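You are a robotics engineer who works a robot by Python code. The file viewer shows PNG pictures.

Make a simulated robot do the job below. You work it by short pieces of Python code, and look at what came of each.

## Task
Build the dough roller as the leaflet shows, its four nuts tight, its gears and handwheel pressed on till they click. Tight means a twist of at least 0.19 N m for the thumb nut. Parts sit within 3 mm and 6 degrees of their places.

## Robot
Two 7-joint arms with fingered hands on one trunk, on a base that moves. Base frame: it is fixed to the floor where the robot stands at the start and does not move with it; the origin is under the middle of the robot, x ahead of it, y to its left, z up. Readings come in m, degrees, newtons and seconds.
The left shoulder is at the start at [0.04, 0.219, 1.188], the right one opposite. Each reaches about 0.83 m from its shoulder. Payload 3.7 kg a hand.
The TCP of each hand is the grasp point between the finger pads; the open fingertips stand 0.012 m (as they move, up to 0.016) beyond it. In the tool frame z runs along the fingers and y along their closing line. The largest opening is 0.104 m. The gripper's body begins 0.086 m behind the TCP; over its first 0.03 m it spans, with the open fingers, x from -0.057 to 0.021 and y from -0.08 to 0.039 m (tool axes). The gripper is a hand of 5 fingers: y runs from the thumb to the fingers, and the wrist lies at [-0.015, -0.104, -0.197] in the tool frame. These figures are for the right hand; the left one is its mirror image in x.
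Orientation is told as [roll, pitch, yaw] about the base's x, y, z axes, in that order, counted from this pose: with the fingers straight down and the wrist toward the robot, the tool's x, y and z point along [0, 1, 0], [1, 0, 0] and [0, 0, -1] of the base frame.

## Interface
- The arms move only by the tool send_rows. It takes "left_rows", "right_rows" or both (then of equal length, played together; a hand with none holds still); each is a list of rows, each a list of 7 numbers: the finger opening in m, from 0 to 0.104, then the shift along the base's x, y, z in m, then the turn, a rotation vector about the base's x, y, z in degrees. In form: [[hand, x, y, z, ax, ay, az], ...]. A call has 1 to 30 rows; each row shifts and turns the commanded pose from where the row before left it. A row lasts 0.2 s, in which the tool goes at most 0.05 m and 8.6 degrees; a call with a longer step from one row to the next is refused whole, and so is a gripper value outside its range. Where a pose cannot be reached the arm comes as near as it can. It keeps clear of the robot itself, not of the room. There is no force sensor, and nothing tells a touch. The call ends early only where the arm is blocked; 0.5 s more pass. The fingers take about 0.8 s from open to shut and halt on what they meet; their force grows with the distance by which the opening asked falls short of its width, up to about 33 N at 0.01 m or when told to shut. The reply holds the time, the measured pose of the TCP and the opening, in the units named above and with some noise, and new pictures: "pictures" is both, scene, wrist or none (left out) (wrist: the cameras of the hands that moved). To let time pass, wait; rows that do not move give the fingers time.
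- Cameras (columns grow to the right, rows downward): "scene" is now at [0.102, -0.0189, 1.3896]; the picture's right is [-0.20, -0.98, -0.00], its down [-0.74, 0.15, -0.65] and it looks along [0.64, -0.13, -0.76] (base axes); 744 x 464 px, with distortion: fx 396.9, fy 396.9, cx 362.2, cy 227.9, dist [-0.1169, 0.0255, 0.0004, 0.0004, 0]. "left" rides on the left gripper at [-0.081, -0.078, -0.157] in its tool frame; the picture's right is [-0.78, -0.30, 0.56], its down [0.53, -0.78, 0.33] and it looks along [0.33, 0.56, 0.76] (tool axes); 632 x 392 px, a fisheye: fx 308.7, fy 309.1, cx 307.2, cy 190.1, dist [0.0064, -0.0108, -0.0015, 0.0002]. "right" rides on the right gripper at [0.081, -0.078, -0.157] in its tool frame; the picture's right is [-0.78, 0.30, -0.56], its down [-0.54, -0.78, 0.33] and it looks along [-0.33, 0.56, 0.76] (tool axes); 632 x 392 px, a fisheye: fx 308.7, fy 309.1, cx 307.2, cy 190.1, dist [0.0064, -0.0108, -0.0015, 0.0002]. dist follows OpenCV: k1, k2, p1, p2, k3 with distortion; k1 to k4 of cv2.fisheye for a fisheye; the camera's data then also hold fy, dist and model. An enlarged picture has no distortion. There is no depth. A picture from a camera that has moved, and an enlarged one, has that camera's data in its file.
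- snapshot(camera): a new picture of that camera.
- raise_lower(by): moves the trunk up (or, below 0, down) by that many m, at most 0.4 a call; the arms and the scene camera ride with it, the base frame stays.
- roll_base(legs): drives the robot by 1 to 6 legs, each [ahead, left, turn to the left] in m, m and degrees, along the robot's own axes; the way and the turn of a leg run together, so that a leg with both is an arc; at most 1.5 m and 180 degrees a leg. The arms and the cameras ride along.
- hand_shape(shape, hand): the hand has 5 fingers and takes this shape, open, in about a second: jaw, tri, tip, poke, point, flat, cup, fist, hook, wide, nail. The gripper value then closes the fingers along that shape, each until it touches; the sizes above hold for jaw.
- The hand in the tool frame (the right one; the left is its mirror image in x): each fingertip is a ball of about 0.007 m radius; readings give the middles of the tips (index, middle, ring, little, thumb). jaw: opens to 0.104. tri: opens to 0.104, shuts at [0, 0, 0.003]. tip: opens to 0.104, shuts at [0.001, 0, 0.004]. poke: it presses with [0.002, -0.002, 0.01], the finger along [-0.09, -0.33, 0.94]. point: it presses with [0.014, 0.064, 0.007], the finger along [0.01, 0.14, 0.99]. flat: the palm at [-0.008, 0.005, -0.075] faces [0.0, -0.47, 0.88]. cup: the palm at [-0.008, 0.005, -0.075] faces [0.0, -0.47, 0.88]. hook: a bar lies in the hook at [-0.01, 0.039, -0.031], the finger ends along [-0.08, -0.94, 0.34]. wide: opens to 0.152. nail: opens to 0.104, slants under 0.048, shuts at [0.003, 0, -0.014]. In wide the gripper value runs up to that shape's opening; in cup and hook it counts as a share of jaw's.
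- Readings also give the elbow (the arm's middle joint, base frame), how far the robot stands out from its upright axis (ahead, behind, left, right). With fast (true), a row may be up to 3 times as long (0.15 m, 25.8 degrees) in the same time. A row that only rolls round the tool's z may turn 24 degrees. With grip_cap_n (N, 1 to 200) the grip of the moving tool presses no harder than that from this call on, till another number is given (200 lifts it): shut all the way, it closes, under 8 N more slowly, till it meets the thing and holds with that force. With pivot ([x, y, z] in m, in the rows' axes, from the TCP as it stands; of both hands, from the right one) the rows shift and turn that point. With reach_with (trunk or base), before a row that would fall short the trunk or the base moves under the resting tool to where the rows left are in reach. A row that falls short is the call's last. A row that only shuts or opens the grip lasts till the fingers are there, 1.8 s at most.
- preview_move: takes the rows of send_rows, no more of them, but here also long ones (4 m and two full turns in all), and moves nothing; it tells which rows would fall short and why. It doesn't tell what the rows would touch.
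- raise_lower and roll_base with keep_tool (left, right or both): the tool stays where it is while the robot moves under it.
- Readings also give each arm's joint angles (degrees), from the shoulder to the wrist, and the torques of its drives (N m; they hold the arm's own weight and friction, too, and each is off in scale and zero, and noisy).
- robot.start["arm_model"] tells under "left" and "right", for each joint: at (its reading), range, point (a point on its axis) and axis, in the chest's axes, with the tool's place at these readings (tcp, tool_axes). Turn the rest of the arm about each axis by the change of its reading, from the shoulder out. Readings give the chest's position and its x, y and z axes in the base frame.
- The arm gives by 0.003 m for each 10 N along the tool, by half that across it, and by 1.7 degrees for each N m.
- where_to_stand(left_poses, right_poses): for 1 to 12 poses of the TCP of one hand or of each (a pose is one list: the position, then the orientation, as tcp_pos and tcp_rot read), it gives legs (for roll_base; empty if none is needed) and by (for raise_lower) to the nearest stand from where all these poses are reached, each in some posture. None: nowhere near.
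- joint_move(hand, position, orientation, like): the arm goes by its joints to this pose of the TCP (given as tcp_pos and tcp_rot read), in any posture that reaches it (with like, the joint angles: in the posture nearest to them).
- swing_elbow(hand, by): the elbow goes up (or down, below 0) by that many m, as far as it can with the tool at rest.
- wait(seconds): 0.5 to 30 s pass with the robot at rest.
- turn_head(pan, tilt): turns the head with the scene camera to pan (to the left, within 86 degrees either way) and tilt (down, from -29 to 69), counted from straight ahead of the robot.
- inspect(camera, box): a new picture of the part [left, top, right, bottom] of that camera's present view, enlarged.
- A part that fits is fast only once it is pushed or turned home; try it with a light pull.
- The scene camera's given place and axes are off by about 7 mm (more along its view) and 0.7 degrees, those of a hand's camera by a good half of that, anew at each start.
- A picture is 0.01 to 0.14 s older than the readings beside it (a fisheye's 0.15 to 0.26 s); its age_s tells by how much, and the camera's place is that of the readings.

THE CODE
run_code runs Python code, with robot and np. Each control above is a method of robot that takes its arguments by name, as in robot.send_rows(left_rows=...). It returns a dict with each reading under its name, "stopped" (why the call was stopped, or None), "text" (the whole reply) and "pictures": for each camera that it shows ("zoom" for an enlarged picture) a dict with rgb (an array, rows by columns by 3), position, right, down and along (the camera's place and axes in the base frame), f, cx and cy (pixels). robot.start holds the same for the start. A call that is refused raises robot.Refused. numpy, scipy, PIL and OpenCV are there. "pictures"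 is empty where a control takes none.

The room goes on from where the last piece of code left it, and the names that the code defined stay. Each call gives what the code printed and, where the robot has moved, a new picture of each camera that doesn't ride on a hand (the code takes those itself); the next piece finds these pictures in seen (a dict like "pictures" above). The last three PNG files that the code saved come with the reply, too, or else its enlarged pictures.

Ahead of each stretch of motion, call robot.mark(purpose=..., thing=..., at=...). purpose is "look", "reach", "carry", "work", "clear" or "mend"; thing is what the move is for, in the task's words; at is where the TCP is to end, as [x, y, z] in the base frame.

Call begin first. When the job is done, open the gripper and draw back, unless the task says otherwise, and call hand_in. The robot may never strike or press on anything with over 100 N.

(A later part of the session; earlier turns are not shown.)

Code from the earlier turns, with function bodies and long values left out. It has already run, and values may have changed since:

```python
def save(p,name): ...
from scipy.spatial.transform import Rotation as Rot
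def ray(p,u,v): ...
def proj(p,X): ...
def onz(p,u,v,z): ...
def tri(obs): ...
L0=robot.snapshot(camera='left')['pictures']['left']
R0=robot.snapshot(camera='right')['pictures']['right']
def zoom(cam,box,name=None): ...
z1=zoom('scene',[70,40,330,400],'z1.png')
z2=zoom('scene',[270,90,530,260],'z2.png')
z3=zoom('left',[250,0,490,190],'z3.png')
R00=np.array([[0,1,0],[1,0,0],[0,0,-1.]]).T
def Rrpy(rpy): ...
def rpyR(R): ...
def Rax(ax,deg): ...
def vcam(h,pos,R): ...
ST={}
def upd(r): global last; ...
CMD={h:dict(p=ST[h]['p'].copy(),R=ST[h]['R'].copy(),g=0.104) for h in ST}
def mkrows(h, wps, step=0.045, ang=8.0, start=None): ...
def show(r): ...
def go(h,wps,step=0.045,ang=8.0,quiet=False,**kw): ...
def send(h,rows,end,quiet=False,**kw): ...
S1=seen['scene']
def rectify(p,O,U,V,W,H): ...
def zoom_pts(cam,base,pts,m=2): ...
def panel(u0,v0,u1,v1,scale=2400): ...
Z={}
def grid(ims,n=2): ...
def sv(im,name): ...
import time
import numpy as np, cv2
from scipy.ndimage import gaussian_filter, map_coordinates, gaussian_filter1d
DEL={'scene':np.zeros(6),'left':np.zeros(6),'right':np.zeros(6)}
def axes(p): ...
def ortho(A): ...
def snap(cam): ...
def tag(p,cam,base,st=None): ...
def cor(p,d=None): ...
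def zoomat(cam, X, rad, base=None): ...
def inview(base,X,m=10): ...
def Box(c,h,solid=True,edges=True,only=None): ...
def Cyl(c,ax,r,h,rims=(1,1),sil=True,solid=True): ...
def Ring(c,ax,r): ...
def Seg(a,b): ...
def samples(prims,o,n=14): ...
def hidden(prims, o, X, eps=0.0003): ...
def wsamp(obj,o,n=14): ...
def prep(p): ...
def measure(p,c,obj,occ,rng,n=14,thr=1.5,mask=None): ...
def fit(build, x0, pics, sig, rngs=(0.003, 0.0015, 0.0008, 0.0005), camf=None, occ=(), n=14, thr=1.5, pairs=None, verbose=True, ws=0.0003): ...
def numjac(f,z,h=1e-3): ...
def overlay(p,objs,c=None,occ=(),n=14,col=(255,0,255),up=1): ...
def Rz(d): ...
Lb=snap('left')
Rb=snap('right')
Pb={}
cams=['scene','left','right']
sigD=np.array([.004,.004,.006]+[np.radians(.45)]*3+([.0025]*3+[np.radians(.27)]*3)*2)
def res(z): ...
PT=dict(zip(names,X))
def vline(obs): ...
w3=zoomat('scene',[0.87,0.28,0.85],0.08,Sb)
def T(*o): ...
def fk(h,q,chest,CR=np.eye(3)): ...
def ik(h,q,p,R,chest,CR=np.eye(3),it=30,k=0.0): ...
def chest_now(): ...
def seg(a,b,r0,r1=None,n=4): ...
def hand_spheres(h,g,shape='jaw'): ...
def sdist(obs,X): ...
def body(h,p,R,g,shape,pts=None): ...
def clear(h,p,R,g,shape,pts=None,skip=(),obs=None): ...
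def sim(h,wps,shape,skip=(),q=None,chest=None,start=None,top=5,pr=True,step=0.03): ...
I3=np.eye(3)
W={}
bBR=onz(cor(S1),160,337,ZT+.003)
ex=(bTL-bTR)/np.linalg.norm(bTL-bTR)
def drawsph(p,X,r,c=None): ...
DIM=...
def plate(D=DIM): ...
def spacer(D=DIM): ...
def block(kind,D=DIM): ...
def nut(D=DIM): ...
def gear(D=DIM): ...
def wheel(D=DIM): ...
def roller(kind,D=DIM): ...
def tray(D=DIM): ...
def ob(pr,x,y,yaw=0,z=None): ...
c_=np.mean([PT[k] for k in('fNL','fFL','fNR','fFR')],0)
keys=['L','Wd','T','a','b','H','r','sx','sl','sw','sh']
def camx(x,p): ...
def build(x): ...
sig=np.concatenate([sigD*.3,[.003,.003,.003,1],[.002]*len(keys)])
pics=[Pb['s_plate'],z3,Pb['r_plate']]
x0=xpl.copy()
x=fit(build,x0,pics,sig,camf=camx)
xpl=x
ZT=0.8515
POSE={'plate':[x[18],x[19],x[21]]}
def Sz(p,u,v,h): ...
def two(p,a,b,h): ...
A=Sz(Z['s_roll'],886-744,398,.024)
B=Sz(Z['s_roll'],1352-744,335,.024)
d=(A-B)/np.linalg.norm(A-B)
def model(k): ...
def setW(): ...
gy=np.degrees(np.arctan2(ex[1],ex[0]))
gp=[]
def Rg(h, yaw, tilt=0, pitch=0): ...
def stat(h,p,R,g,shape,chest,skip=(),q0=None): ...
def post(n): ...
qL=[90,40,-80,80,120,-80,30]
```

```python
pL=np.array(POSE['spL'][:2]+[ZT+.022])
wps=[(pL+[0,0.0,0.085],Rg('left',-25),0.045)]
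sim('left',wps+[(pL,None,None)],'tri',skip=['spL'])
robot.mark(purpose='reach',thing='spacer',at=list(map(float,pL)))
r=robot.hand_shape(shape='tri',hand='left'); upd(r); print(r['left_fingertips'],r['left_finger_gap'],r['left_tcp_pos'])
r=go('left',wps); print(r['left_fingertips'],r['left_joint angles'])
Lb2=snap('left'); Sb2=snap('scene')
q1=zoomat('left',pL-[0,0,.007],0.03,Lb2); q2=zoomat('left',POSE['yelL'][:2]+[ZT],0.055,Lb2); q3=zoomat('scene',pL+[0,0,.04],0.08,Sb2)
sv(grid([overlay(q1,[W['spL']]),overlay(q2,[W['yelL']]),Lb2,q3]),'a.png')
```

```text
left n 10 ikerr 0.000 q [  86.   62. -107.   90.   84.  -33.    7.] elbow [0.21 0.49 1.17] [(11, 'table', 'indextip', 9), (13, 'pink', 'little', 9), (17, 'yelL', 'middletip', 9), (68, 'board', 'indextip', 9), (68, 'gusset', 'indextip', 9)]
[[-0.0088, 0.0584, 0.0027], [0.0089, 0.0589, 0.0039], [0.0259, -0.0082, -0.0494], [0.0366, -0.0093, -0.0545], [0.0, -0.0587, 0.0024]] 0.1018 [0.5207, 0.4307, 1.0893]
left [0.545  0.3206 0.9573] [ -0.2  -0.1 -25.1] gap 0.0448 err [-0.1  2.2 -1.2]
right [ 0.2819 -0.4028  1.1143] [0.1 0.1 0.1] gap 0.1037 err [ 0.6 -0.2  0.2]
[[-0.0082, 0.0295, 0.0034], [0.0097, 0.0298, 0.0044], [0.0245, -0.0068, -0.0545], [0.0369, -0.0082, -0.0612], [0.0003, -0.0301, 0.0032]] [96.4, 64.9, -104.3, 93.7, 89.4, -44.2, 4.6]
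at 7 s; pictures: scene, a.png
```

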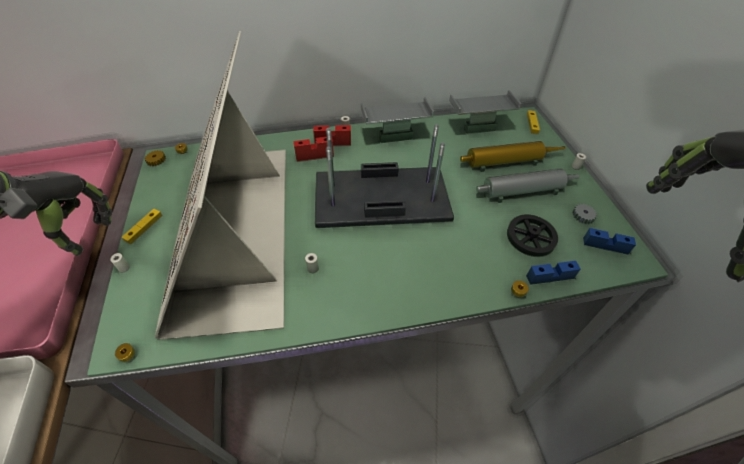

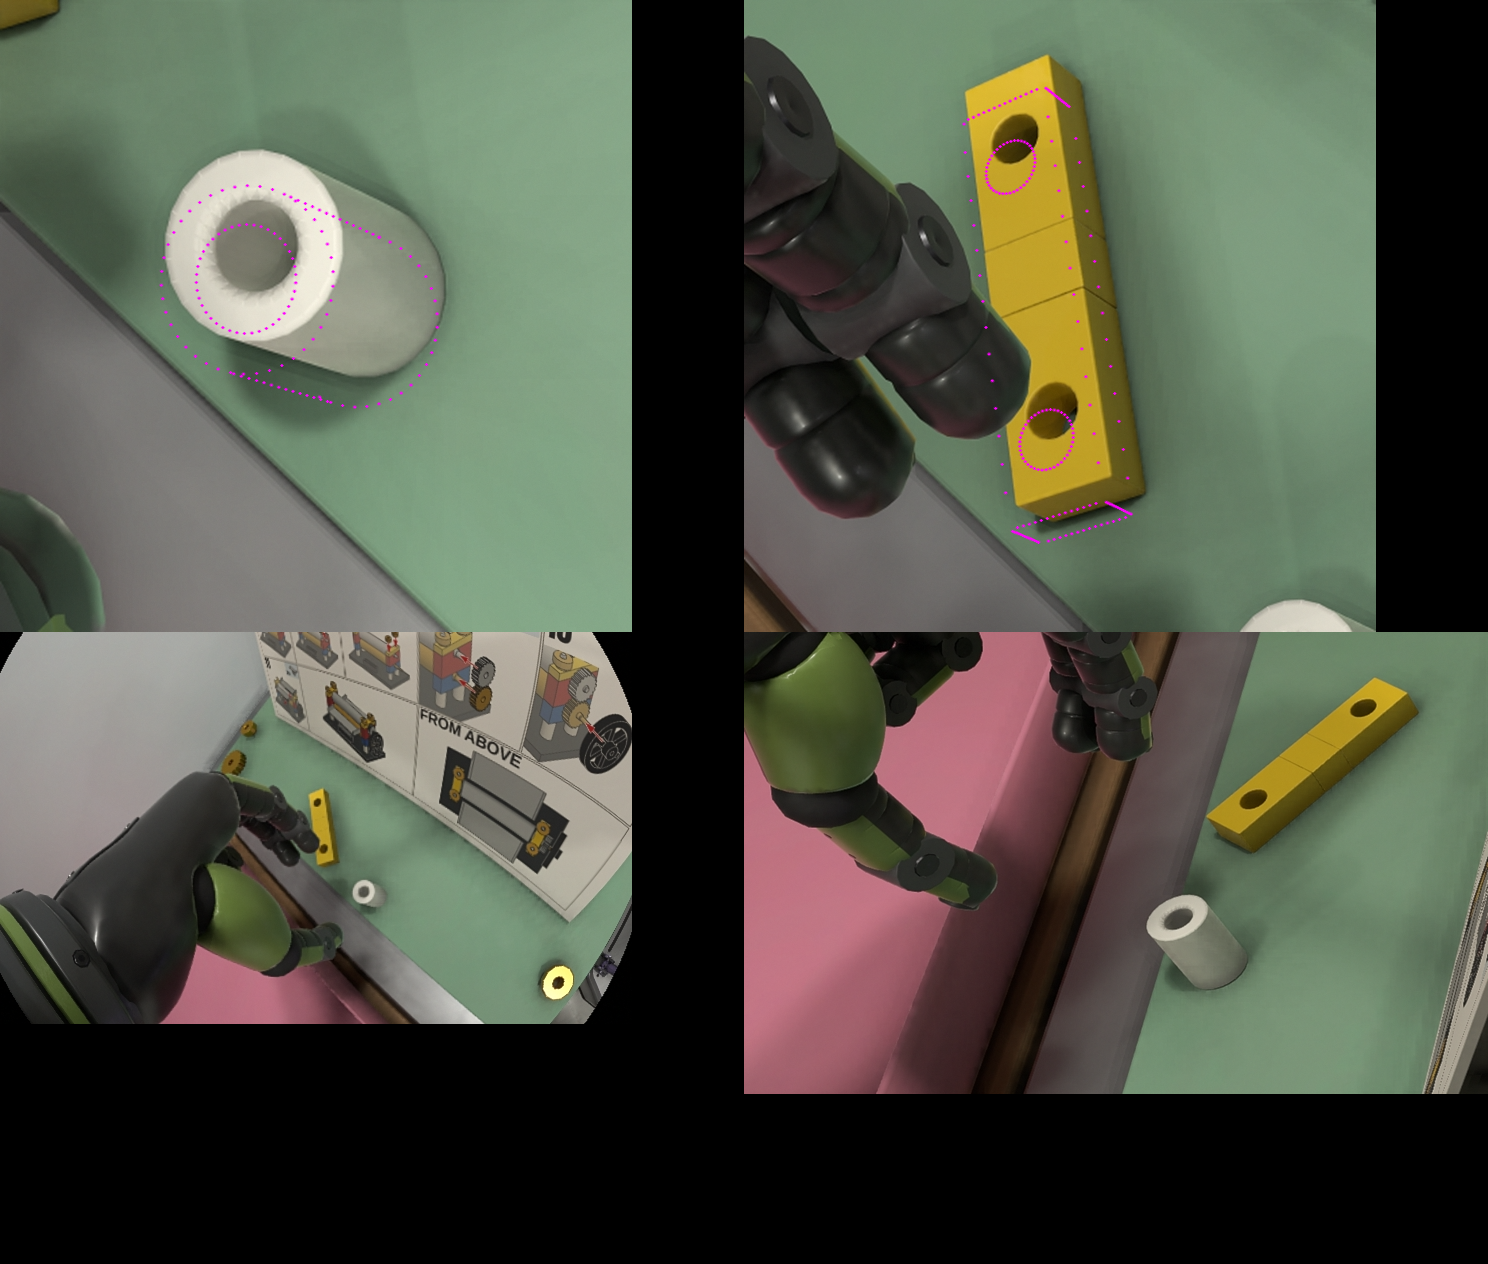

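```python
for p in (L0,Lb,Lb2,R0,Rb):
    s=p['st'][p['cam']]; print(p['cam'],s['R'].T@(p['position']-s['p']),s['R'].T@p['along'],s['R'].T@p['right'])
lib3=r'''
PAR={};PRI={}
def par(n,v,s,reset=False):
    if reset or n not in PAR: PAR[n]=float(v); PRI[n]=(float(v),float(s))
    return n
def campar(p): return [f"{p['cam']}.{i}" for i in range(6)]
def viewpar(p):
    return [par(f"v{p['view']}.{i}",0,(0.0003 if i<3 else np.radians(0.04))) for i in range(6)]
def pcam(p,P=None):
    P=P or PAR
    return cor(p,np.array([P[n] for n in campar(p)])+np.array([P[n] if n in P else 0. for n in viewpar(p)]))
class DD(dict):
    def __init__(s,P): s.P=P; s.used=set()
    def __getitem__(s,k):
        s.used.add(k); return s.P['d.'+k] if 'd.'+k in s.P else DIM[k]
OBJ={}
def modelD(k,D):
    if k.startswith('plate'): return plate(D)
    if k.startswith('sp'): return spacer(D)
    if k.startswith('blue'): return block('blue',D)
    if k.startswith('red'): return block('red',D)
    if k.startswith('yel'): return block('yel',D)
    if k.startswith('nut'): return nut(D)
    if k.startswith('gear'): return gear(D)
    if k.startswith('wheel'): return wheel(D)
    if k.startswith('roll'): return roller(k[4],D)
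    if k.startswith('tray'): return tray(D)
def addobj(k,pose,s=0.004,reset=False):
    names=[par(k+'.x',pose[0],s,reset),par(k+'.y',pose[1],s,reset),par(k+'.a',pose[2],3 if k[:2] not in('sp','nu','ge','wh') else 1e-3,reset),'ZT']
    def f(P):
        D=DD(P); pr=modelD(k,D); dz=D['rz'] if k.startswith('roll') else D['tz'] if k.startswith('tray') else 0
        f.used=D.used
        return (pr,np.array([P[k+'.x'],P[k+'.y'],P['ZT']+dz]),Rz(P[k+'.a']))
    f(PAR); OBJ[k]=(f,names+['d.'+u for u in f.used])
def handocc(p,grow=0.002):
    out=[]
    for h,s in p['st'].items():
        S,N=hand_spheres(h,s['g'],p.get('shape',{}).get(h,SHAPE[h])); keep=[i for i,n_ in enumerate(N) if not(n_=='camera' or(n_=='flange' and h==p['cam']))]
        S=S[keep]; out.append(np.c_[S[:,:3]@s['R'].T+s['p'],S[:,3]+grow])
    return np.vstack(out)
def sphhid(S,o,X):
    D=X-o; L=np.linalg.norm(D,axis=1); D=D/L[:,None]; C=S[:,:3]-o; t=D@C.T
    return ((((C*C).sum(1)-t*t)<S[:,3]**2)&(t>0)&(t<L[:,None])).any(1)
def ba(blocks,free=None,rngs=(0.003,0.0015,0.0008,0.0005,0.0004),n=12,thr=1.5,ws=0.0006,iters=2,occ=None,verbose=True,hand=True):
    # blocks: (pic,objname); free: predicate on parameter names
    for p,k in blocks: viewpar(p)
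    dep=[[m for m in campar(p)+viewpar(p)+OBJ[k][1] if m in PAR and(free is None or free(m))] for p,k in blocks]
    names=sorted(set(sum(dep,[]))); ix={m:i for i,m in enumerate(names)}; sg=np.array([PRI[m][1] for m in names]); mu=np.array([PRI[m][0] for m in names])
    for rng in rngs:
        M=[]
        for p,k in blocks:
            c=pcam(p); o=OBJ[k][0](PAR)
            others=[OBJ[k2][0](PAR) for p2,k2 in blocks if p2 is p and k2!=k]+list(p.get('occ',[]))+list(occ or [])
            idx,e,nv,_=measure(p,c,o,others,rng,n,thr)
            if hand and len(idx):
                ok=~sphhid(handocc(p),c['position'],wsamp(o,c['position'],n)[0][idx]); idx,e,nv=idx[ok],e[ok],nv[ok]
            M.append((idx,e,nv,np.linalg.norm(o[1]-c['position'])/c['f']))
        for it in range(iters):
            z=(np.array([PAR[m] for m in names])-mu)/sg; A=np.eye(len(names)); g=z.copy(); stats=[]
            for (p,k),dp,(idx,e,nv,mpp) in zip(blocks,dep,M):
                if len(idx)<4: stats.append((k,p['cam'],0,0)); continue
                c0=pcam(p); X0=wsamp(OBJ[k][0](PAR),c0['position'],n)[0][idx]; cp=set(campar(p)+viewpar(p))
                def rf(c,X): return ((proj(c,X)-e)*nv).sum(1)*mpp
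                r=rf(c0,X0); J=np.zeros((len(r),len(dp)))
                for j,m in enumerate(dp):
                    v=PAR[m]; hh=0.02*PRI[m][1]; PAR[m]=v+hh
                    J[:,j]=((rf(pcam(p),X0) if m in cp else rf(c0,wsamp(OBJ[k][0](PAR),c0['position'],n)[0][idx]))-r)/0.02; PAR[m]=v
                sc=max(rng/3,0.00012,0.5*mpp); w=1/(1+(r/sc)**2)/(ws**2+(1.5*mpp)**2)
                ii=[ix[m] for m in dp]; A[np.ix_(ii,ii)]+=(J.T*w)@J; g[ii]+=(J.T*w)@r; stats.append((k,p['cam'],len(r),round(float(np.median(abs(r)))*1000,2)))
            z=z-np.linalg.solve(A,g)
            for m,v in zip(names,mu+z*sg): PAR[m]=float(v)
    ba.sd=dict(zip(names,np.sqrt(np.diag(np.linalg.inv(A)))*sg)); ba.stats=stats
    for c in cams: DEL[c]=np.array([PAR[f'{c}.{i}'] for i in range(6)])
    if verbose: print(stats)
def ov(p,ks,up=1,n=12): return overlay(p,[OBJ[k][0](PAR) for k in ks],pcam(p),up=up,n=n)
def sync():
    global ZT
    ZT=PAR['ZT']
    for m in PAR:
        if m.startswith('d.'): DIM[m[2:]]=PAR[m]
    for k in POSE:
        if k+'.x' in PAR and len(POSE[k])==3: POSE[k]=[PAR[k+'.x'],PAR[k+'.y'],PAR[k+'.a']]
    setW()
def report(pre):
    print({m:(round(PAR[m]*(1 if m.endswith('.a') else 1000),2),round(float(ba.sd.get(m,0))*(1 if m.endswith('.a') else 1000),2)) for m in PAR if any(m.startswith(q) for q in pre)})
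'''
open('lib3.py','w').write(lib3); exec(lib3)
SHAPE={'left':'tri','right':'jaw'}
DIM.update(rz=.024,tz=.017,blue=.023,red=.041,hr=.0047)
for j,c in enumerate(cams):
    for i in range(6): par(f'{c}.{i}',0,sigD[6*j+i]); PAR[f'{c}.{i}']=DEL[c][i]
par('ZT',0.852,0.01)
for k in keys+['spr','sph','spi','bl','bw','blue','red','yel','nw','nd','hr','nr','nh','nb','rr','rl','rz']: par('d.'+k,DIM[k],0.002)
for k,v in POSE.items(): addobj(k,v,0.01)
q4=zoomat('left',POSE['nutNL'][:2]+[ZT],0.03,Lb2); q5=zoomat('scene',POSE['nutNL'][:2]+[ZT],0.04,Sb2); q6=zoomat('left',[.85,.27,ZT],0.06,Lb2); q7=zoomat('scene',POSE['spM'][:2]+[ZT+.015],0.04,Sb2)
ba([(q1,'spL'),(q2,'yelL'),(q3,'spL'),(q3,'yelL'),(Pb['l_sp'],'spL'),(Pb['l_sp'],'yelL')],free=lambda m:not m.startswith(('d.','scene','v')),rngs=(.006,.005,.004,.002,.001))
sv(grid([ov(q1,['spL']),ov(q2,['yelL']),ov(Pb['l_sp'],['spL','yelL']),ov(q3,['spL','yelL'])]),'a.png'); report(['ZT','spL','yelL','left'])
```

```text
left [-0.0814 -0.0781 -0.1555] [0.3338 0.5553 0.7618] [-0.7764 -0.2963  0.5561]
left [-0.0804 -0.0798 -0.1584] [0.334  0.5562 0.7609] [-0.7766 -0.2952  0.5566]
left [-0.0814 -0.0778 -0.1569] [0.336  0.5553 0.7607] [-0.775  -0.2961  0.5584]
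right [ 0.0813 -0.078  -0.1555] [-0.3353  0.5549  0.7614] [-0.7759  0.2957 -0.5573]
right [ 0.0811 -0.0785 -0.1567] [-0.336   0.5552  0.7608] [-0.7764  0.294  -0.5574]
[('spL', 'left', 113, 0.19), ('yelL', 'left', 85, 0.43), ('spL', 'scene', 97, 0.14), ('yelL', 'scene', 174, 0.21), ('spL', 'left', 84, 0.31), ('yelL', 'left', 93, 0.32)]
{'left.0': (0.35, 0.44), 'left.1': (3.8, 0.3), 'left.2': (1.31, 0.92), 'left.3': (12.39, 0.92), 'left.4': (6.3, 2.2), 'left.5': (4.03, 2.65), 'ZT': (857.64, 0.69), 'yelL.x': (631.17, 0.69), 'yelL.y': (296.88, 0.42), 'yelL.a': (-38.75, 0.19), 'spL.x': (540.39, 0.61), 'spL.y': (315.24, 0.46), 'spL.a': (-0.0, 0.0)}
at 7 s; pictures: a.png
```

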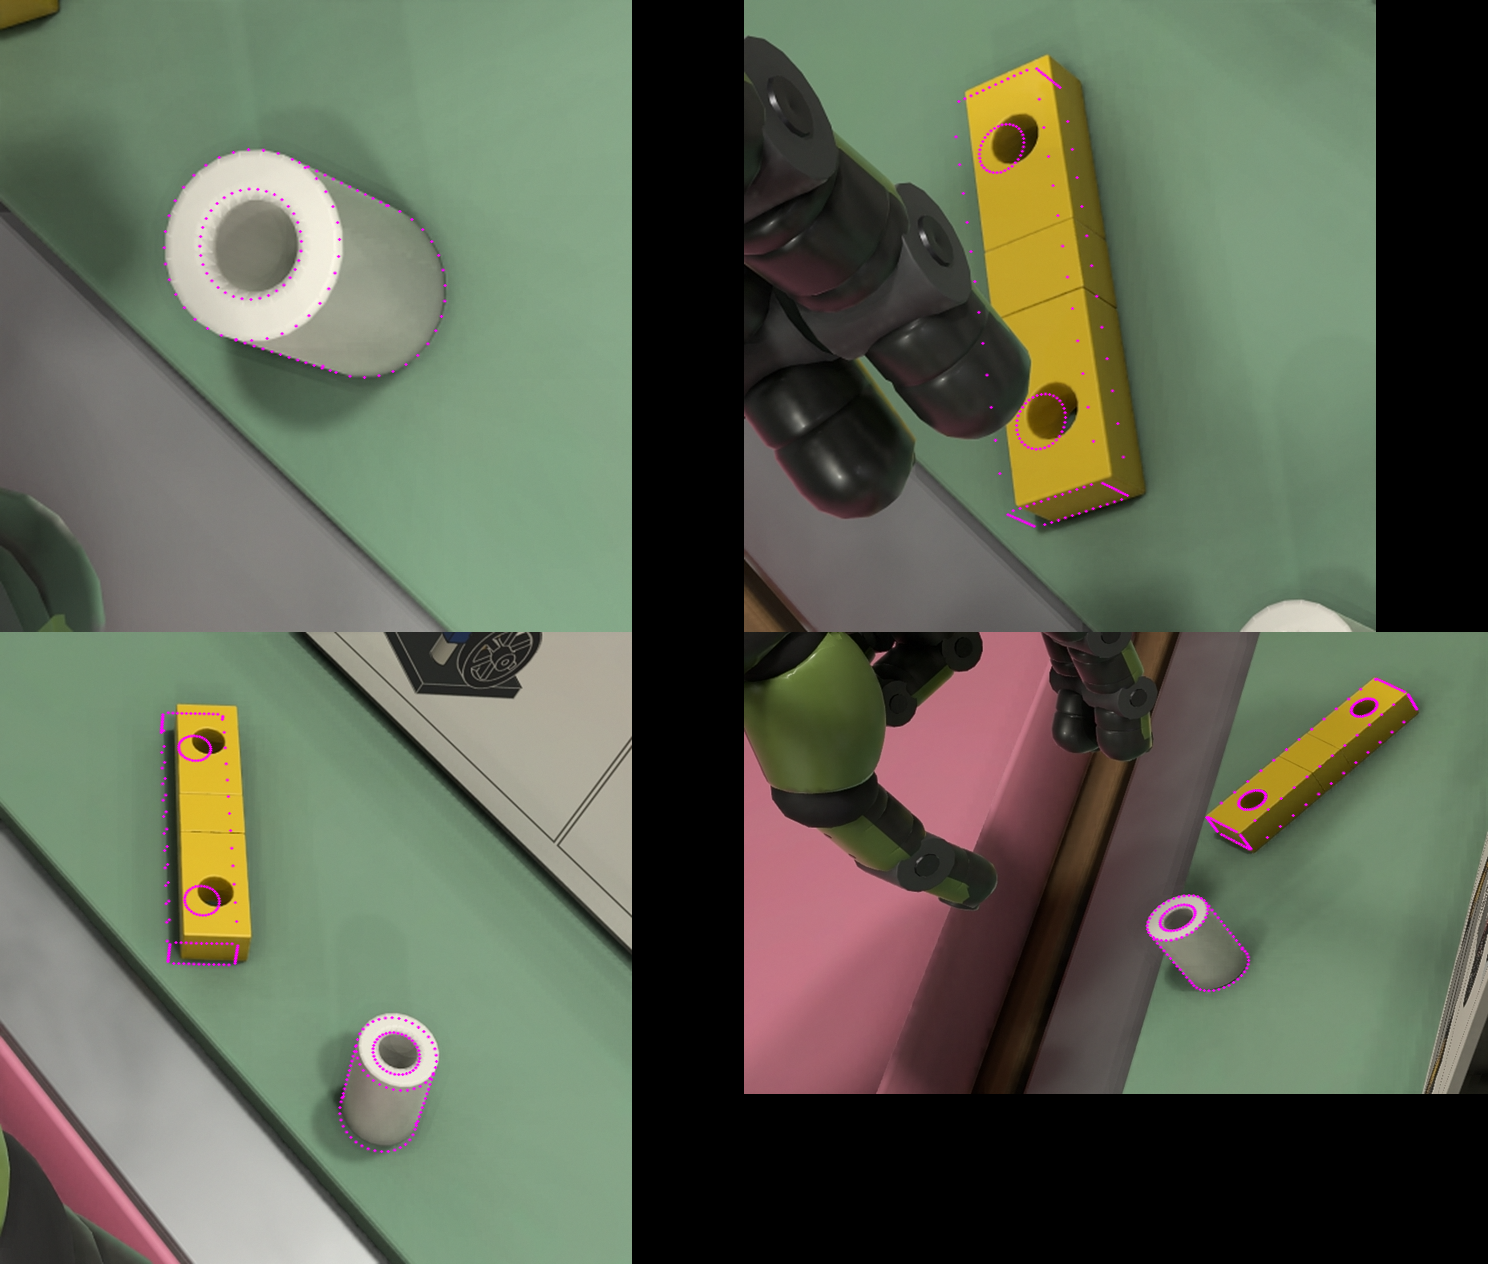

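```python
lib4=r'''
def edgefind(p,uv,nv,rp,thr):
    tv=np.stack([nv[:,1],-nv[:,0]],1); s=np.arange(-rp-1,rp+1.01,0.5); G=0
    P=uv[:,None,None,:]+s[None,:,None,None]*nv[:,None,None,:]+np.array([-1.5,0,1.5])[None,None,:,None]*tv[:,None,None,:]
    for ch in prep(p):
        G=G+np.gradient(map_coordinates(ch,[P[...,1],P[...,0]],order=1,mode='nearest').mean(2),0.5,axis=1)**2
    G=np.sqrt(G/3); pk=np.zeros_like(G,bool); pk[:,1:-1]=(G[:,1:-1]>=G[:,:-2])&(G[:,1:-1]>G[:,2:])
    sc=G*pk*np.exp(-0.5*(s/(0.7*rp))**2); k=sc.argmax(1); ii=np.arange(len(uv)); ok=(G[ii,k]>thr)&(sc[ii,k]>0); k=np.clip(k,1,len(s)-2)
    a,b,cc=G[ii,k-1],G[ii,k],G[ii,k+1]; den=a-2*b+cc
    return ok,s[k]+0.5*np.where(den<-1e-6,0.5*(a-cc)/np.minimum(den,-1e-6),0)
def measure(p,c,obj,occ,rng,n=14,thr=1.5,mask=None,hand=True):
    o=c['position']; X,T=wsamp(obj,o,n); vis=np.ones(len(X),bool)
    for pr,t,R in [obj]+list(occ): vis&=~hidden(pr,R.T@(o-t),(X-t)@R)
    if hand and not p.get('nohand'): vis&=~sphhid(handocc(p),o,X)
    uv=proj(c,X); tv=proj(c,X+T*1e-4)-uv; L=np.linalg.norm(tv,axis=1); tv/=np.maximum(L[:,None],1e-9); nv=np.stack([-tv[:,1],tv[:,0]],1)
    H,W_=p['rgb'].shape[:2]
    vis&=(uv[:,0]>4)&(uv[:,0]<W_-5)&(uv[:,1]>4)&(uv[:,1]<H-5)&((X-o)@c['along']>0)
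    if p.get('mask') is not None: vis&=~p['mask'][np.clip(uv[:,1].round().astype(int),0,H-1),np.clip(uv[:,0].round().astype(int),0,W_-1)]
    idx=np.where(vis)[0]
    if len(idx)<4: return idx[:0],np.zeros((0,2)),np.zeros((0,2)),uv[idx]
    pxm=c['f']/np.linalg.norm(X.mean(0)-o); u=uv[idx]; nn=nv[idx]; u0=u.copy()
    if rng>0.0012:
        R_=rng*pxm; st=max(1.0,R_/14); sg=max(1.2,st*0.8); prep(p)
        gs=[np.gradient(cv2.GaussianBlur(ch,(0,0),sg)) for ch in p['sm']]
        sh=np.arange(-14,15)*st; sh=sh[abs(sh)<=R_+1e-6]; SX,SY=np.meshgrid(sh,sh); S=np.stack([SX.ravel(),SY.ravel()],1)
        Q=np.round(u[None]+S[:,None]).astype(int); qx=np.clip(Q[...,0],0,W_-1); qy=np.clip(Q[...,1],0,H-1); G=0
        for gy_,gx_ in gs: G=G+(gx_[qy,qx]*nn[:,0]+gy_[qy,qx]*nn[:,1])**2
        sc=np.sqrt(np.minimum(np.sqrt(G/3)*sg,14)).mean(1)*(1-0.05*(S**2).sum(1)/R_**2); u=u+S[sc.argmax()]
        for rr in(0.0012,0.0008):
            ok,off=edgefind(p,u,nn,max(2.5,rr*pxm),thr); d=u-u.mean(0); sz=np.sqrt((d*d).sum(1).mean()); d/=sz
            A=np.c_[nn,(nn*d).sum(1),nn[:,1]*d[:,0]-nn[:,0]*d[:,1]]; y=np.zeros(4)
            for _ in range(4):
                w=ok/(1+((A@y-off)/max(1,0.0003*pxm))**2); y=np.linalg.solve((A.T*w)@A+np.diag([.1,.1,1,1]),(A.T*w)@off)
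            u=u+y[:2]+y[2]*d+y[3]*np.stack([-d[:,1],d[:,0]],1)
        rng=0.0008
    ok,off=edgefind(p,u,nn,max(2.5,rng*pxm),thr)
    return idx[ok],(u+off[:,None]*nn)[ok],nn[ok],u0
def viewpar(p):
    return [par(f"v{p['view']}.{i}",0,(0.0005 if i<3 else np.radians(0.06))) for i in range(6)]
'''
open('lib4.py','w').write(lib4); exec(lib4)
for m in PRI:
    if m.startswith('v('): PRI[m]=(0,0.0005 if int(m[-1])<3 else np.radians(.06))
for j,c in enumerate(cams):
    for i in range(6): PAR[f'{c}.{i}']=0.
for p in [z3,z2,z1,Pb['l_sp'],Pb['s_plate'],Pb['r_plate'],Pb['r_near'],Pb['r_roll']]+list(Z.values()): p['shape']={'left':'jaw'}
BL=[(q1,'spL'),(q2,'yelL'),(q3,'spL'),(q3,'yelL'),(Pb['l_sp'],'spL'),(Pb['l_sp'],'yelL'),(Z['s_left'],'spL'),(Z['s_left'],'yelL'),(q4,'nutNL'),(q5,'nutNL'),
 (Pb['s_plate'],'plate'),(z3,'plate'),(Pb['r_plate'],'plate'),(Pb['r_near'],'blue1'),(Z['s_near'],'blue1'),(Pb['r_near'],'wheel'),(Z['s_near'],'wheel'),(Pb['r_roll'],'yelR'),(Z['s_roll'],'yelR'),(Pb['r_near'],'nutNR'),(Z['s_near'],'nutNR')]
for j,c in enumerate(cams):
    for i in range(6): PAR[f'{c}.{i}']=xpl[6*j+i]
PAR['ZT']=.853
for k in('spL','yelL'): addobj(k,POSE[k],.01,reset=True)
t0=time.time(); ba(BL,rngs=(.008,.006,.003,.002,.0008),iters=3); print(time.time()-t0)
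sv(grid([ov(q1,['spL']),ov(q2,['yelL']),ov(Pb['l_sp'],['spL','yelL']),ov(Pb['r_near'],['blue1','wheel','nutNR']),ov(q4,['nutNL']),ov(Pb['r_plate'],['plate'])],3),'a.png'); report(['ZT','spL','yelL','left','right','scene','d.','plate'])
```

```text
[('spL', 'left', 116, 0.1), ('yelL', 'left', 169, 0.07), ('spL', 'scene', 117, 0.19), ('yelL', 'scene', 180, 0.05), ('spL', 'left', 117, 0.17), ('yelL', 'left', 182, 0.07), ('spL', 'scene', 116, 0.22), ('yelL', 'scene', 180, 0.12), ('nutNL', 'left', 107, 0.33), ('nutNL', 'scene', 115, 0.23), ('plate', 'scene', 593, 0.12), ('plate', 'left', 595, 0.19), ('plate', 'right', 499, 0.2), ('blue1', 'right', 263, 0.07), ('blue1', 'scene', 254, 0.07), ('wheel', 'right', 181, 0.14), ('wheel', 'scene', 181, 0.21), ('yelR', 'right', 183, 0.16), ('yelR', 'scene', 179, 0.12), ('nutNR', 'right', 115, 0.31), ('nutNR', 'scene', 116, 0.22)]
6.928871154785156
{'scene.0': (5.61, 1.56), 'scene.1': (-3.4, 1.38), 'scene.2': (-7.58, 1.45), 'scene.3': (-1.32, 1.32), 'scene.4': (-7.08, 1.49), 'scene.5': (-3.44, 1.6), 'left.0': (-0.77, 1.3), 'left.1': (-1.7, 1.27), 'left.2': (3.75, 1.23), 'left.3': (1.64, 1.7), 'left.4': (4.21, 1.46), 'left.5': (-4.7, 1.82), 'right.0': (-0.59, 1.41), 'right.1': (-1.7, 1.41), 'right.2': (-2.3, 1.28), 'right.3': (2.35, 1.64), 'right.4': (0.13, 1.47), 'right.5': (3.08, 1.73), 'ZT': (857.06, 1.02), 'd.L': (124.87, 0.2), 'd.Wd': (70.33, 0.24), 'd.T': (13.64, 0.29), 'd.a': (0.09, 0.0), 'd.b': (26.14, 0.06), 'd.H': (131.43, 0.23), 'd.r': (4.07, 0.04), 'd.sx': (52.4, 0.13), 'd.sl': (36.04, 0.08), 'd.sw': (9.25, 0.1), 'd.sh': (21.4, 0.16), 'd.spr': (9.54, 0.05), 'd.sph': (29.49, 0.2), 'd.spi': (4.58, 0.07), 'd.bl': (40.04, 0.08), 'd.bw': (8.94, 0.05), 'd.blue': (27.81, 0.25), 'd.red': (41.0, 0.0), 'd.yel': (11.56, 0.14), 'd.nw':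 (6.65, 0.13), 'd.nd': (12.93, 0.31), 'd.hr': (4.67, 0.04), 'd.nr': (12.1, 0.05), 'd.nh': (15.2, 0.35), 'd.nb': (4.03, 0.42), 'd.rr': (20.0, 0.0), 'd.rl': (78.0, 0.0), 'd.rz': (24.0, 0.0), 'plate.x': (622.7, 1.3), 'plate.y': (-157.66, 1.04), 'plate.a': (-7.43, 0.11), 'yelL.x': (632.5, 1.47), 'yelL.y': (293.16, 1.07), 'yelL.a': (-38.8, 0.15), 'spL.x': (543.69, 1.48), 'spL.y': (312.99, 1.11), 'spL.a': (-0.0, 0.0)}
at 7 s; pictures: a.png
```

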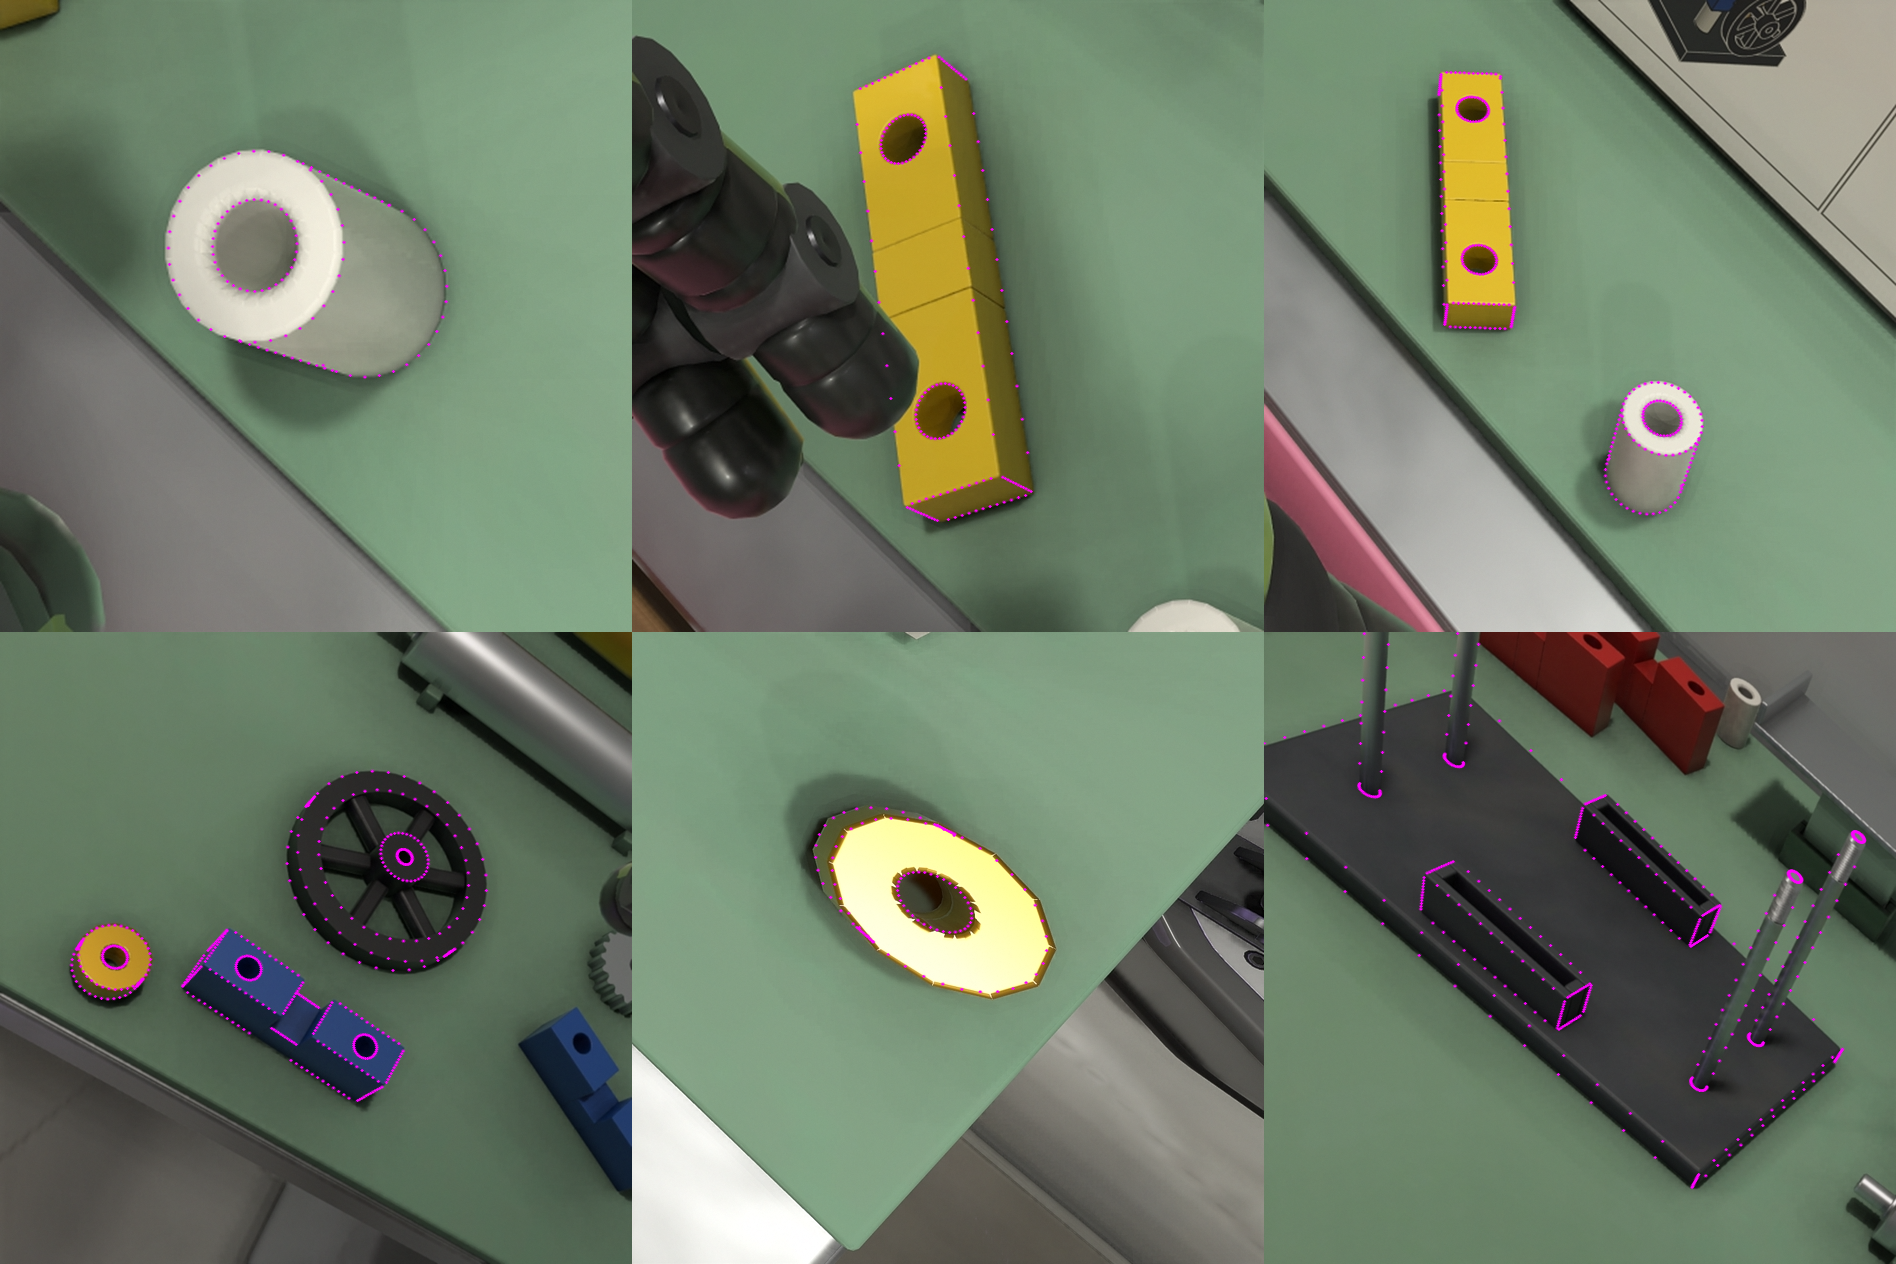

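```python
for k,v in dict(L=.125,Wd=.070,b=.026,bl=.040,bw=.009).items(): PRI['d.'+k]=(v,0.00008)
PRI['d.blue']=(.028,.001);PRI['d.yel']=(.012,.001);PRI['d.T']=(.014,.001);PRI['d.spi']=(.0046,.0005);PRI['d.nd']=(.013,.001);PRI['d.nh']=(.016,.002)
ba(BL,rngs=(.002,.0008),verbose=False); sync(); report(['ZT','spL','d.a','d.H','plate'])
MS={'left':[],'right':[]}
def addms(p):
    s=p['st'][p['cam']]; MS[p['cam']].append((s['R'].T@(p['position']-s['p']),s['R'].T@p['B']))
for p in (L0,Lb,Lb2,R0,Rb): addms(p)
def mount(h):
    Fx=np.diag([-1.,1,1]); o='right' if h=='left' else 'left'
    ps=[m[0] for m in MS[h]]+[Fx@m[0] for m in MS[o]]+[np.array([.081*(1 if h=='right' else -1),-.078,-.157])]*4; Bs=[m[1] for m in MS[h]]+[Fx@m[1]@Fx for m in MS[o]]
    return np.mean(ps,0),ortho(np.mean(Bs,0))
def toolpose(p):
    c=cor(p,np.array([PAR[m] for m in viewpar(p)])); mp,mB=mount(p['cam']); R=axes(c)@mB.T
    return c['position']-R@mp,R
_snap0=snap
def snap(cam):
    p=_snap0(cam); p['shape']=dict(SHAPE)
    if cam!='scene': addms(p)
    return p
_zoomat0=zoomat
def zoomat(cam,X,rad,base=None):
    p=_zoomat0(cam,X,rad,base); p['shape']=dict(SHAPE); return p
def opos(k,dz=0): return OBJ[k][0](PAR)[1]+[0,0,dz]
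tp,tR=toolpose(q1); print(tp,ST['left']['p'],CMD['left']['p'],rpyR(tR))
G=opos('spL',.0195)-CMD['left']['R']@[0,.0013,0]
d=G-tp; print(d)
r=go('left',[(CMD['left']['p']+d+[0,0,.03],None,.038),(CMD['left']['p']+d,None,.036,.015)])
Lb3=snap('left'); Sb3=snap('scene'); q8=zoomat('left',opos('spL',.015),.032,Lb3); q9=zoomat('scene',opos('spL',.02),.04,Sb3)
BL+=[(q8,'spL'),(q9,'spL')]; ba(BL,rngs=(.003,.002,.0008),verbose=False); print(ba.stats[-2:]); sync()
tp,tR=toolpose(q8); print('spacer in tool',tR.T@(opos('spL',.0195)-tp)*1000,r['left_fingertips'])
sv(grid([ov(q8,['spL']),ov(q9,['spL'])]),'a.png')
```

```text
{'ZT': (856.89, 1.02), 'd.a': (0.09, 0.0), 'd.H': (131.5, 0.19), 'plate.x': (622.43, 1.29), 'plate.y': (-157.59, 1.01), 'plate.a': (-7.43, 0.11), 'spL.x': (543.58, 1.48), 'spL.y': (313.01, 1.08), 'spL.a': (-0.0, 0.0)}
[0.5451 0.32   0.9571] [0.545  0.3206 0.9573] [0.5451 0.3184 0.9585] [ -0.1316  -0.0603 -25.1386]
[-0.0027 -0.0064 -0.0807]
left [0.5408 0.3148 0.8776] [ -0.2  -0.1 -25.1] gap 0.0351 err [-1.6  2.8 -0.2]
right [ 0.2822 -0.4028  1.1143] [0.1 0.1 0.1] gap 0.1037 err [ 0.9 -0.2  0.2]
[('spL', 'left', 116, 0.13), ('spL', 'scene', 115, 0.12)]
spacer in tool [0.2578 1.704  0.2589] [[-0.0078, 0.025, 0.0038], [0.0093, 0.0261, 0.0042], [0.0245, -0.0068, -0.0545], [0.0364, -0.0084, -0.062], [-0.0003, -0.025, 0.0033]]
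at 8 s; pictures: scene, a.png
```

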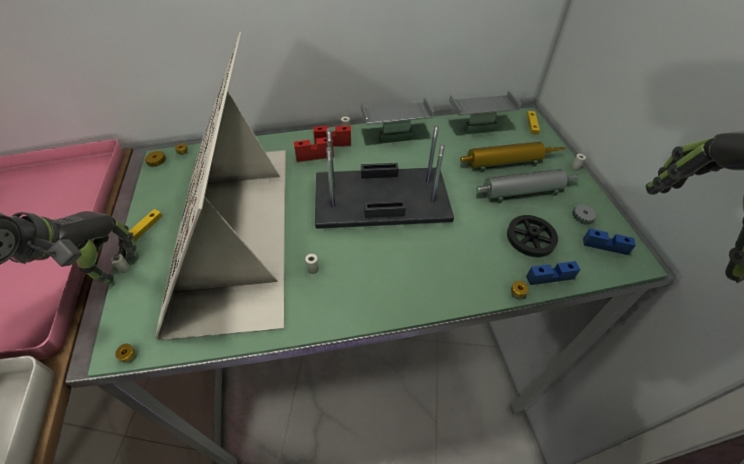

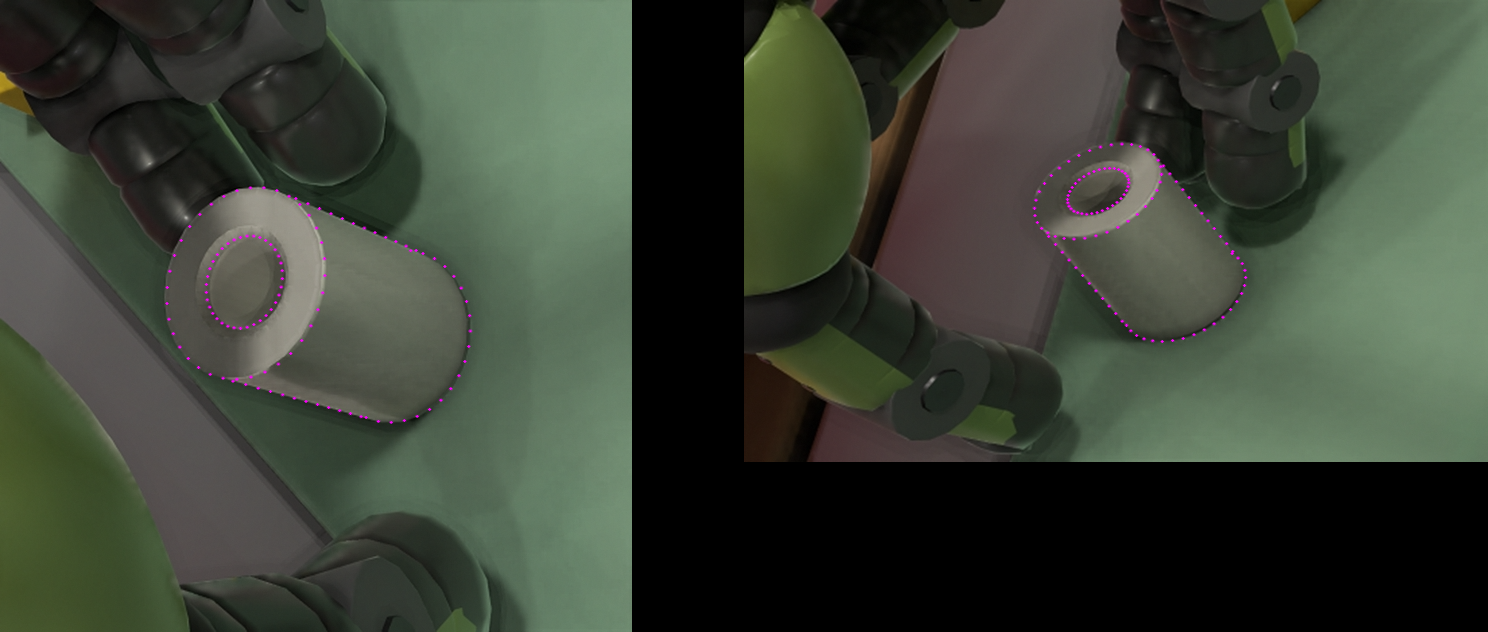

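```python
s=open('lib3.py').read()
s=s.replace("J[:,j]=((rf(pcam(p),X0) if m in cp else rf(c0,wsamp(OBJ[k][0](PAR),c0['position'],n)[0][idx]))-r)/0.02","J[:,j]=(rf(pcam(p) if m in cp else c0,wsamp(OBJ[k][0](PAR),c0['position'],n)[0][idx] if m in OBJ[k][1] else X0)-r)/0.02")
s=s.replace("for m in campar(p)+viewpar(p)+OBJ[k][1] if m in PAR","for m in dict.fromkeys(campar(p)+viewpar(p)+OBJ[k][1]) if m in PAR")
i0=s.index('def ba(');i1=s.index('def ov('); exec(s[i0:i1]); open('lib3.py','w').write(s)
HELD={}
def sethold(name,h,k,t_rel,R_rel,st=0.002,sr=3):
    # object k held in hand h; first guess of its pose in the tool frame
    rnd=k[:2] in('sp','nu','ge','wh')
    for i in range(3): par(f'{name}.t{i}',t_rel[i],st,True); par(f'{name}.r{i}',0,np.radians(1e-3 if(rnd and i==2)or(k.startswith('roll') and i==1) else sr),True)
    HELD[name]=dict(h=h,k=k,R=R_rel)
def rel(name,P=None):
    P=P or PAR
    return np.array([P[f'{name}.t{i}'] for i in range(3)]),HELD[name]['R']@Rot.from_rotvec([P[f'{name}.r{i}'] for i in range(3)]).as_matrix()
def heldobj(name,pv):
    key=f"{name}@{pv['view'][1]}"; k=HELD[name]['k']; mp,mB=mount(pv['cam']); vp=viewpar(pv); base={q:pv[q] for q in('position','right','down','along','B','cam')}
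    def f(P):
        D=DD(P); pr=modelD(k,D); f.used=D.used
        c=cor(base,np.array([P[m] for m in vp])); R=axes(c)@mB.T; tp=c['position']-R@mp; t,Rr=rel(name,P)
        return (pr,tp+R@t,R@Rr)
    f(PAR); OBJ[key]=(f,vp+[f'{name}.{a}{i}' for a in'tr' for i in range(3)]+['d.'+u for u in f.used]); return key
def grabbed(name,h,k,pv,**kw):
    tp,tR=toolpose(pv); _,t,R=OBJ[k][0](PAR); sethold(name,h,k,tR.T@(t-tp),tR.T@R,**kw)
def tiltof(R): return np.degrees([np.arctan2(R[0,2],R[2,2]),np.arctan2(R[1,2],R[2,2])])
def newonly(blocks,pre):
    vs=set(sum([viewpar(p) for p,k in blocks],[]))
    return lambda m:m in vs or any(m.startswith(q) for q in pre)
grabbed('h1','left','spL',q8)
robot.mark(purpose='carry',thing='spacer',at=list(map(float,post('NL')+[0,0,-.03])))
r=go('left',[(None,None,0.0)],grip_cap_n=8); print(r['left_fingertips']); CMD['left']['g']=0.0
r=go('left',[(CMD['left']['p']+[0,0,.03],None,None,.015)])
def gfix():
    pass
Lb4=snap('left'); Sb4=snap('scene'); k=heldobj('h1',Lb4)
q10=zoomat('left',opos(k,.015),.032,Lb4); q11=zoomat('scene',opos(k,.02),.04,Sb4); q12=zoomat('left',opos('yelL'),.055,Lb4)
nb=[(q10,k),(q11,k),(q12,'yelL')]; ba(nb,free=newonly(nb,['h1']),rngs=(.004,.002,.0008))
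print(rel('h1')[0]*1000,tiltof(OBJ[k][0](PAR)[2]),r['left_fingertips'])
sv(grid([ov(q10,[k]),ov(q11,[k])]),'a.png')
```

```text
left [0.5406 0.3144 0.8778] [ -0.1  -0.1 -25.1] gap 0.0123 err [-1.8  2.4  0. ]
right [ 0.282  -0.4027  1.1143] [0.1 0.1 0.1] gap 0.1037 err [ 0.7 -0.1  0.2]
[[-0.0089, 0.01, 0.0045], [0.0083, 0.0109, 0.0039], [0.0253, -0.0073, -0.057], [0.0375, -0.0069, -0.0641], [-0.0002, -0.0154, 0.0029]]
left [0.5426 0.3134 0.9085] [ -0.1  -0.2 -25.1] gap 0.0095 err [0.2 1.4 0.7]
right [ 0.2817 -0.4028  1.1143] [0.1 0.1 0.1] gap 0.1037 err [ 0.4 -0.2  0.2]
[('h1@10.8', 'left', 44, 0.32), ('h1@10.8', 'scene', 49, 0.35), ('yelL', 'left', 33, 0.4)]
[-2.3585  1.5196 17.2186] [0.2858 0.7715] [[-0.0089, 0.01, 0.0045], [0.0091, 0.0107, 0.0037], [0.0253, -0.0071, -0.0627], [0.0361, -0.0074, -0.0692], [-0.0002, -0.0154, 0.0029]]
at 11 s; pictures: scene, a.png
```

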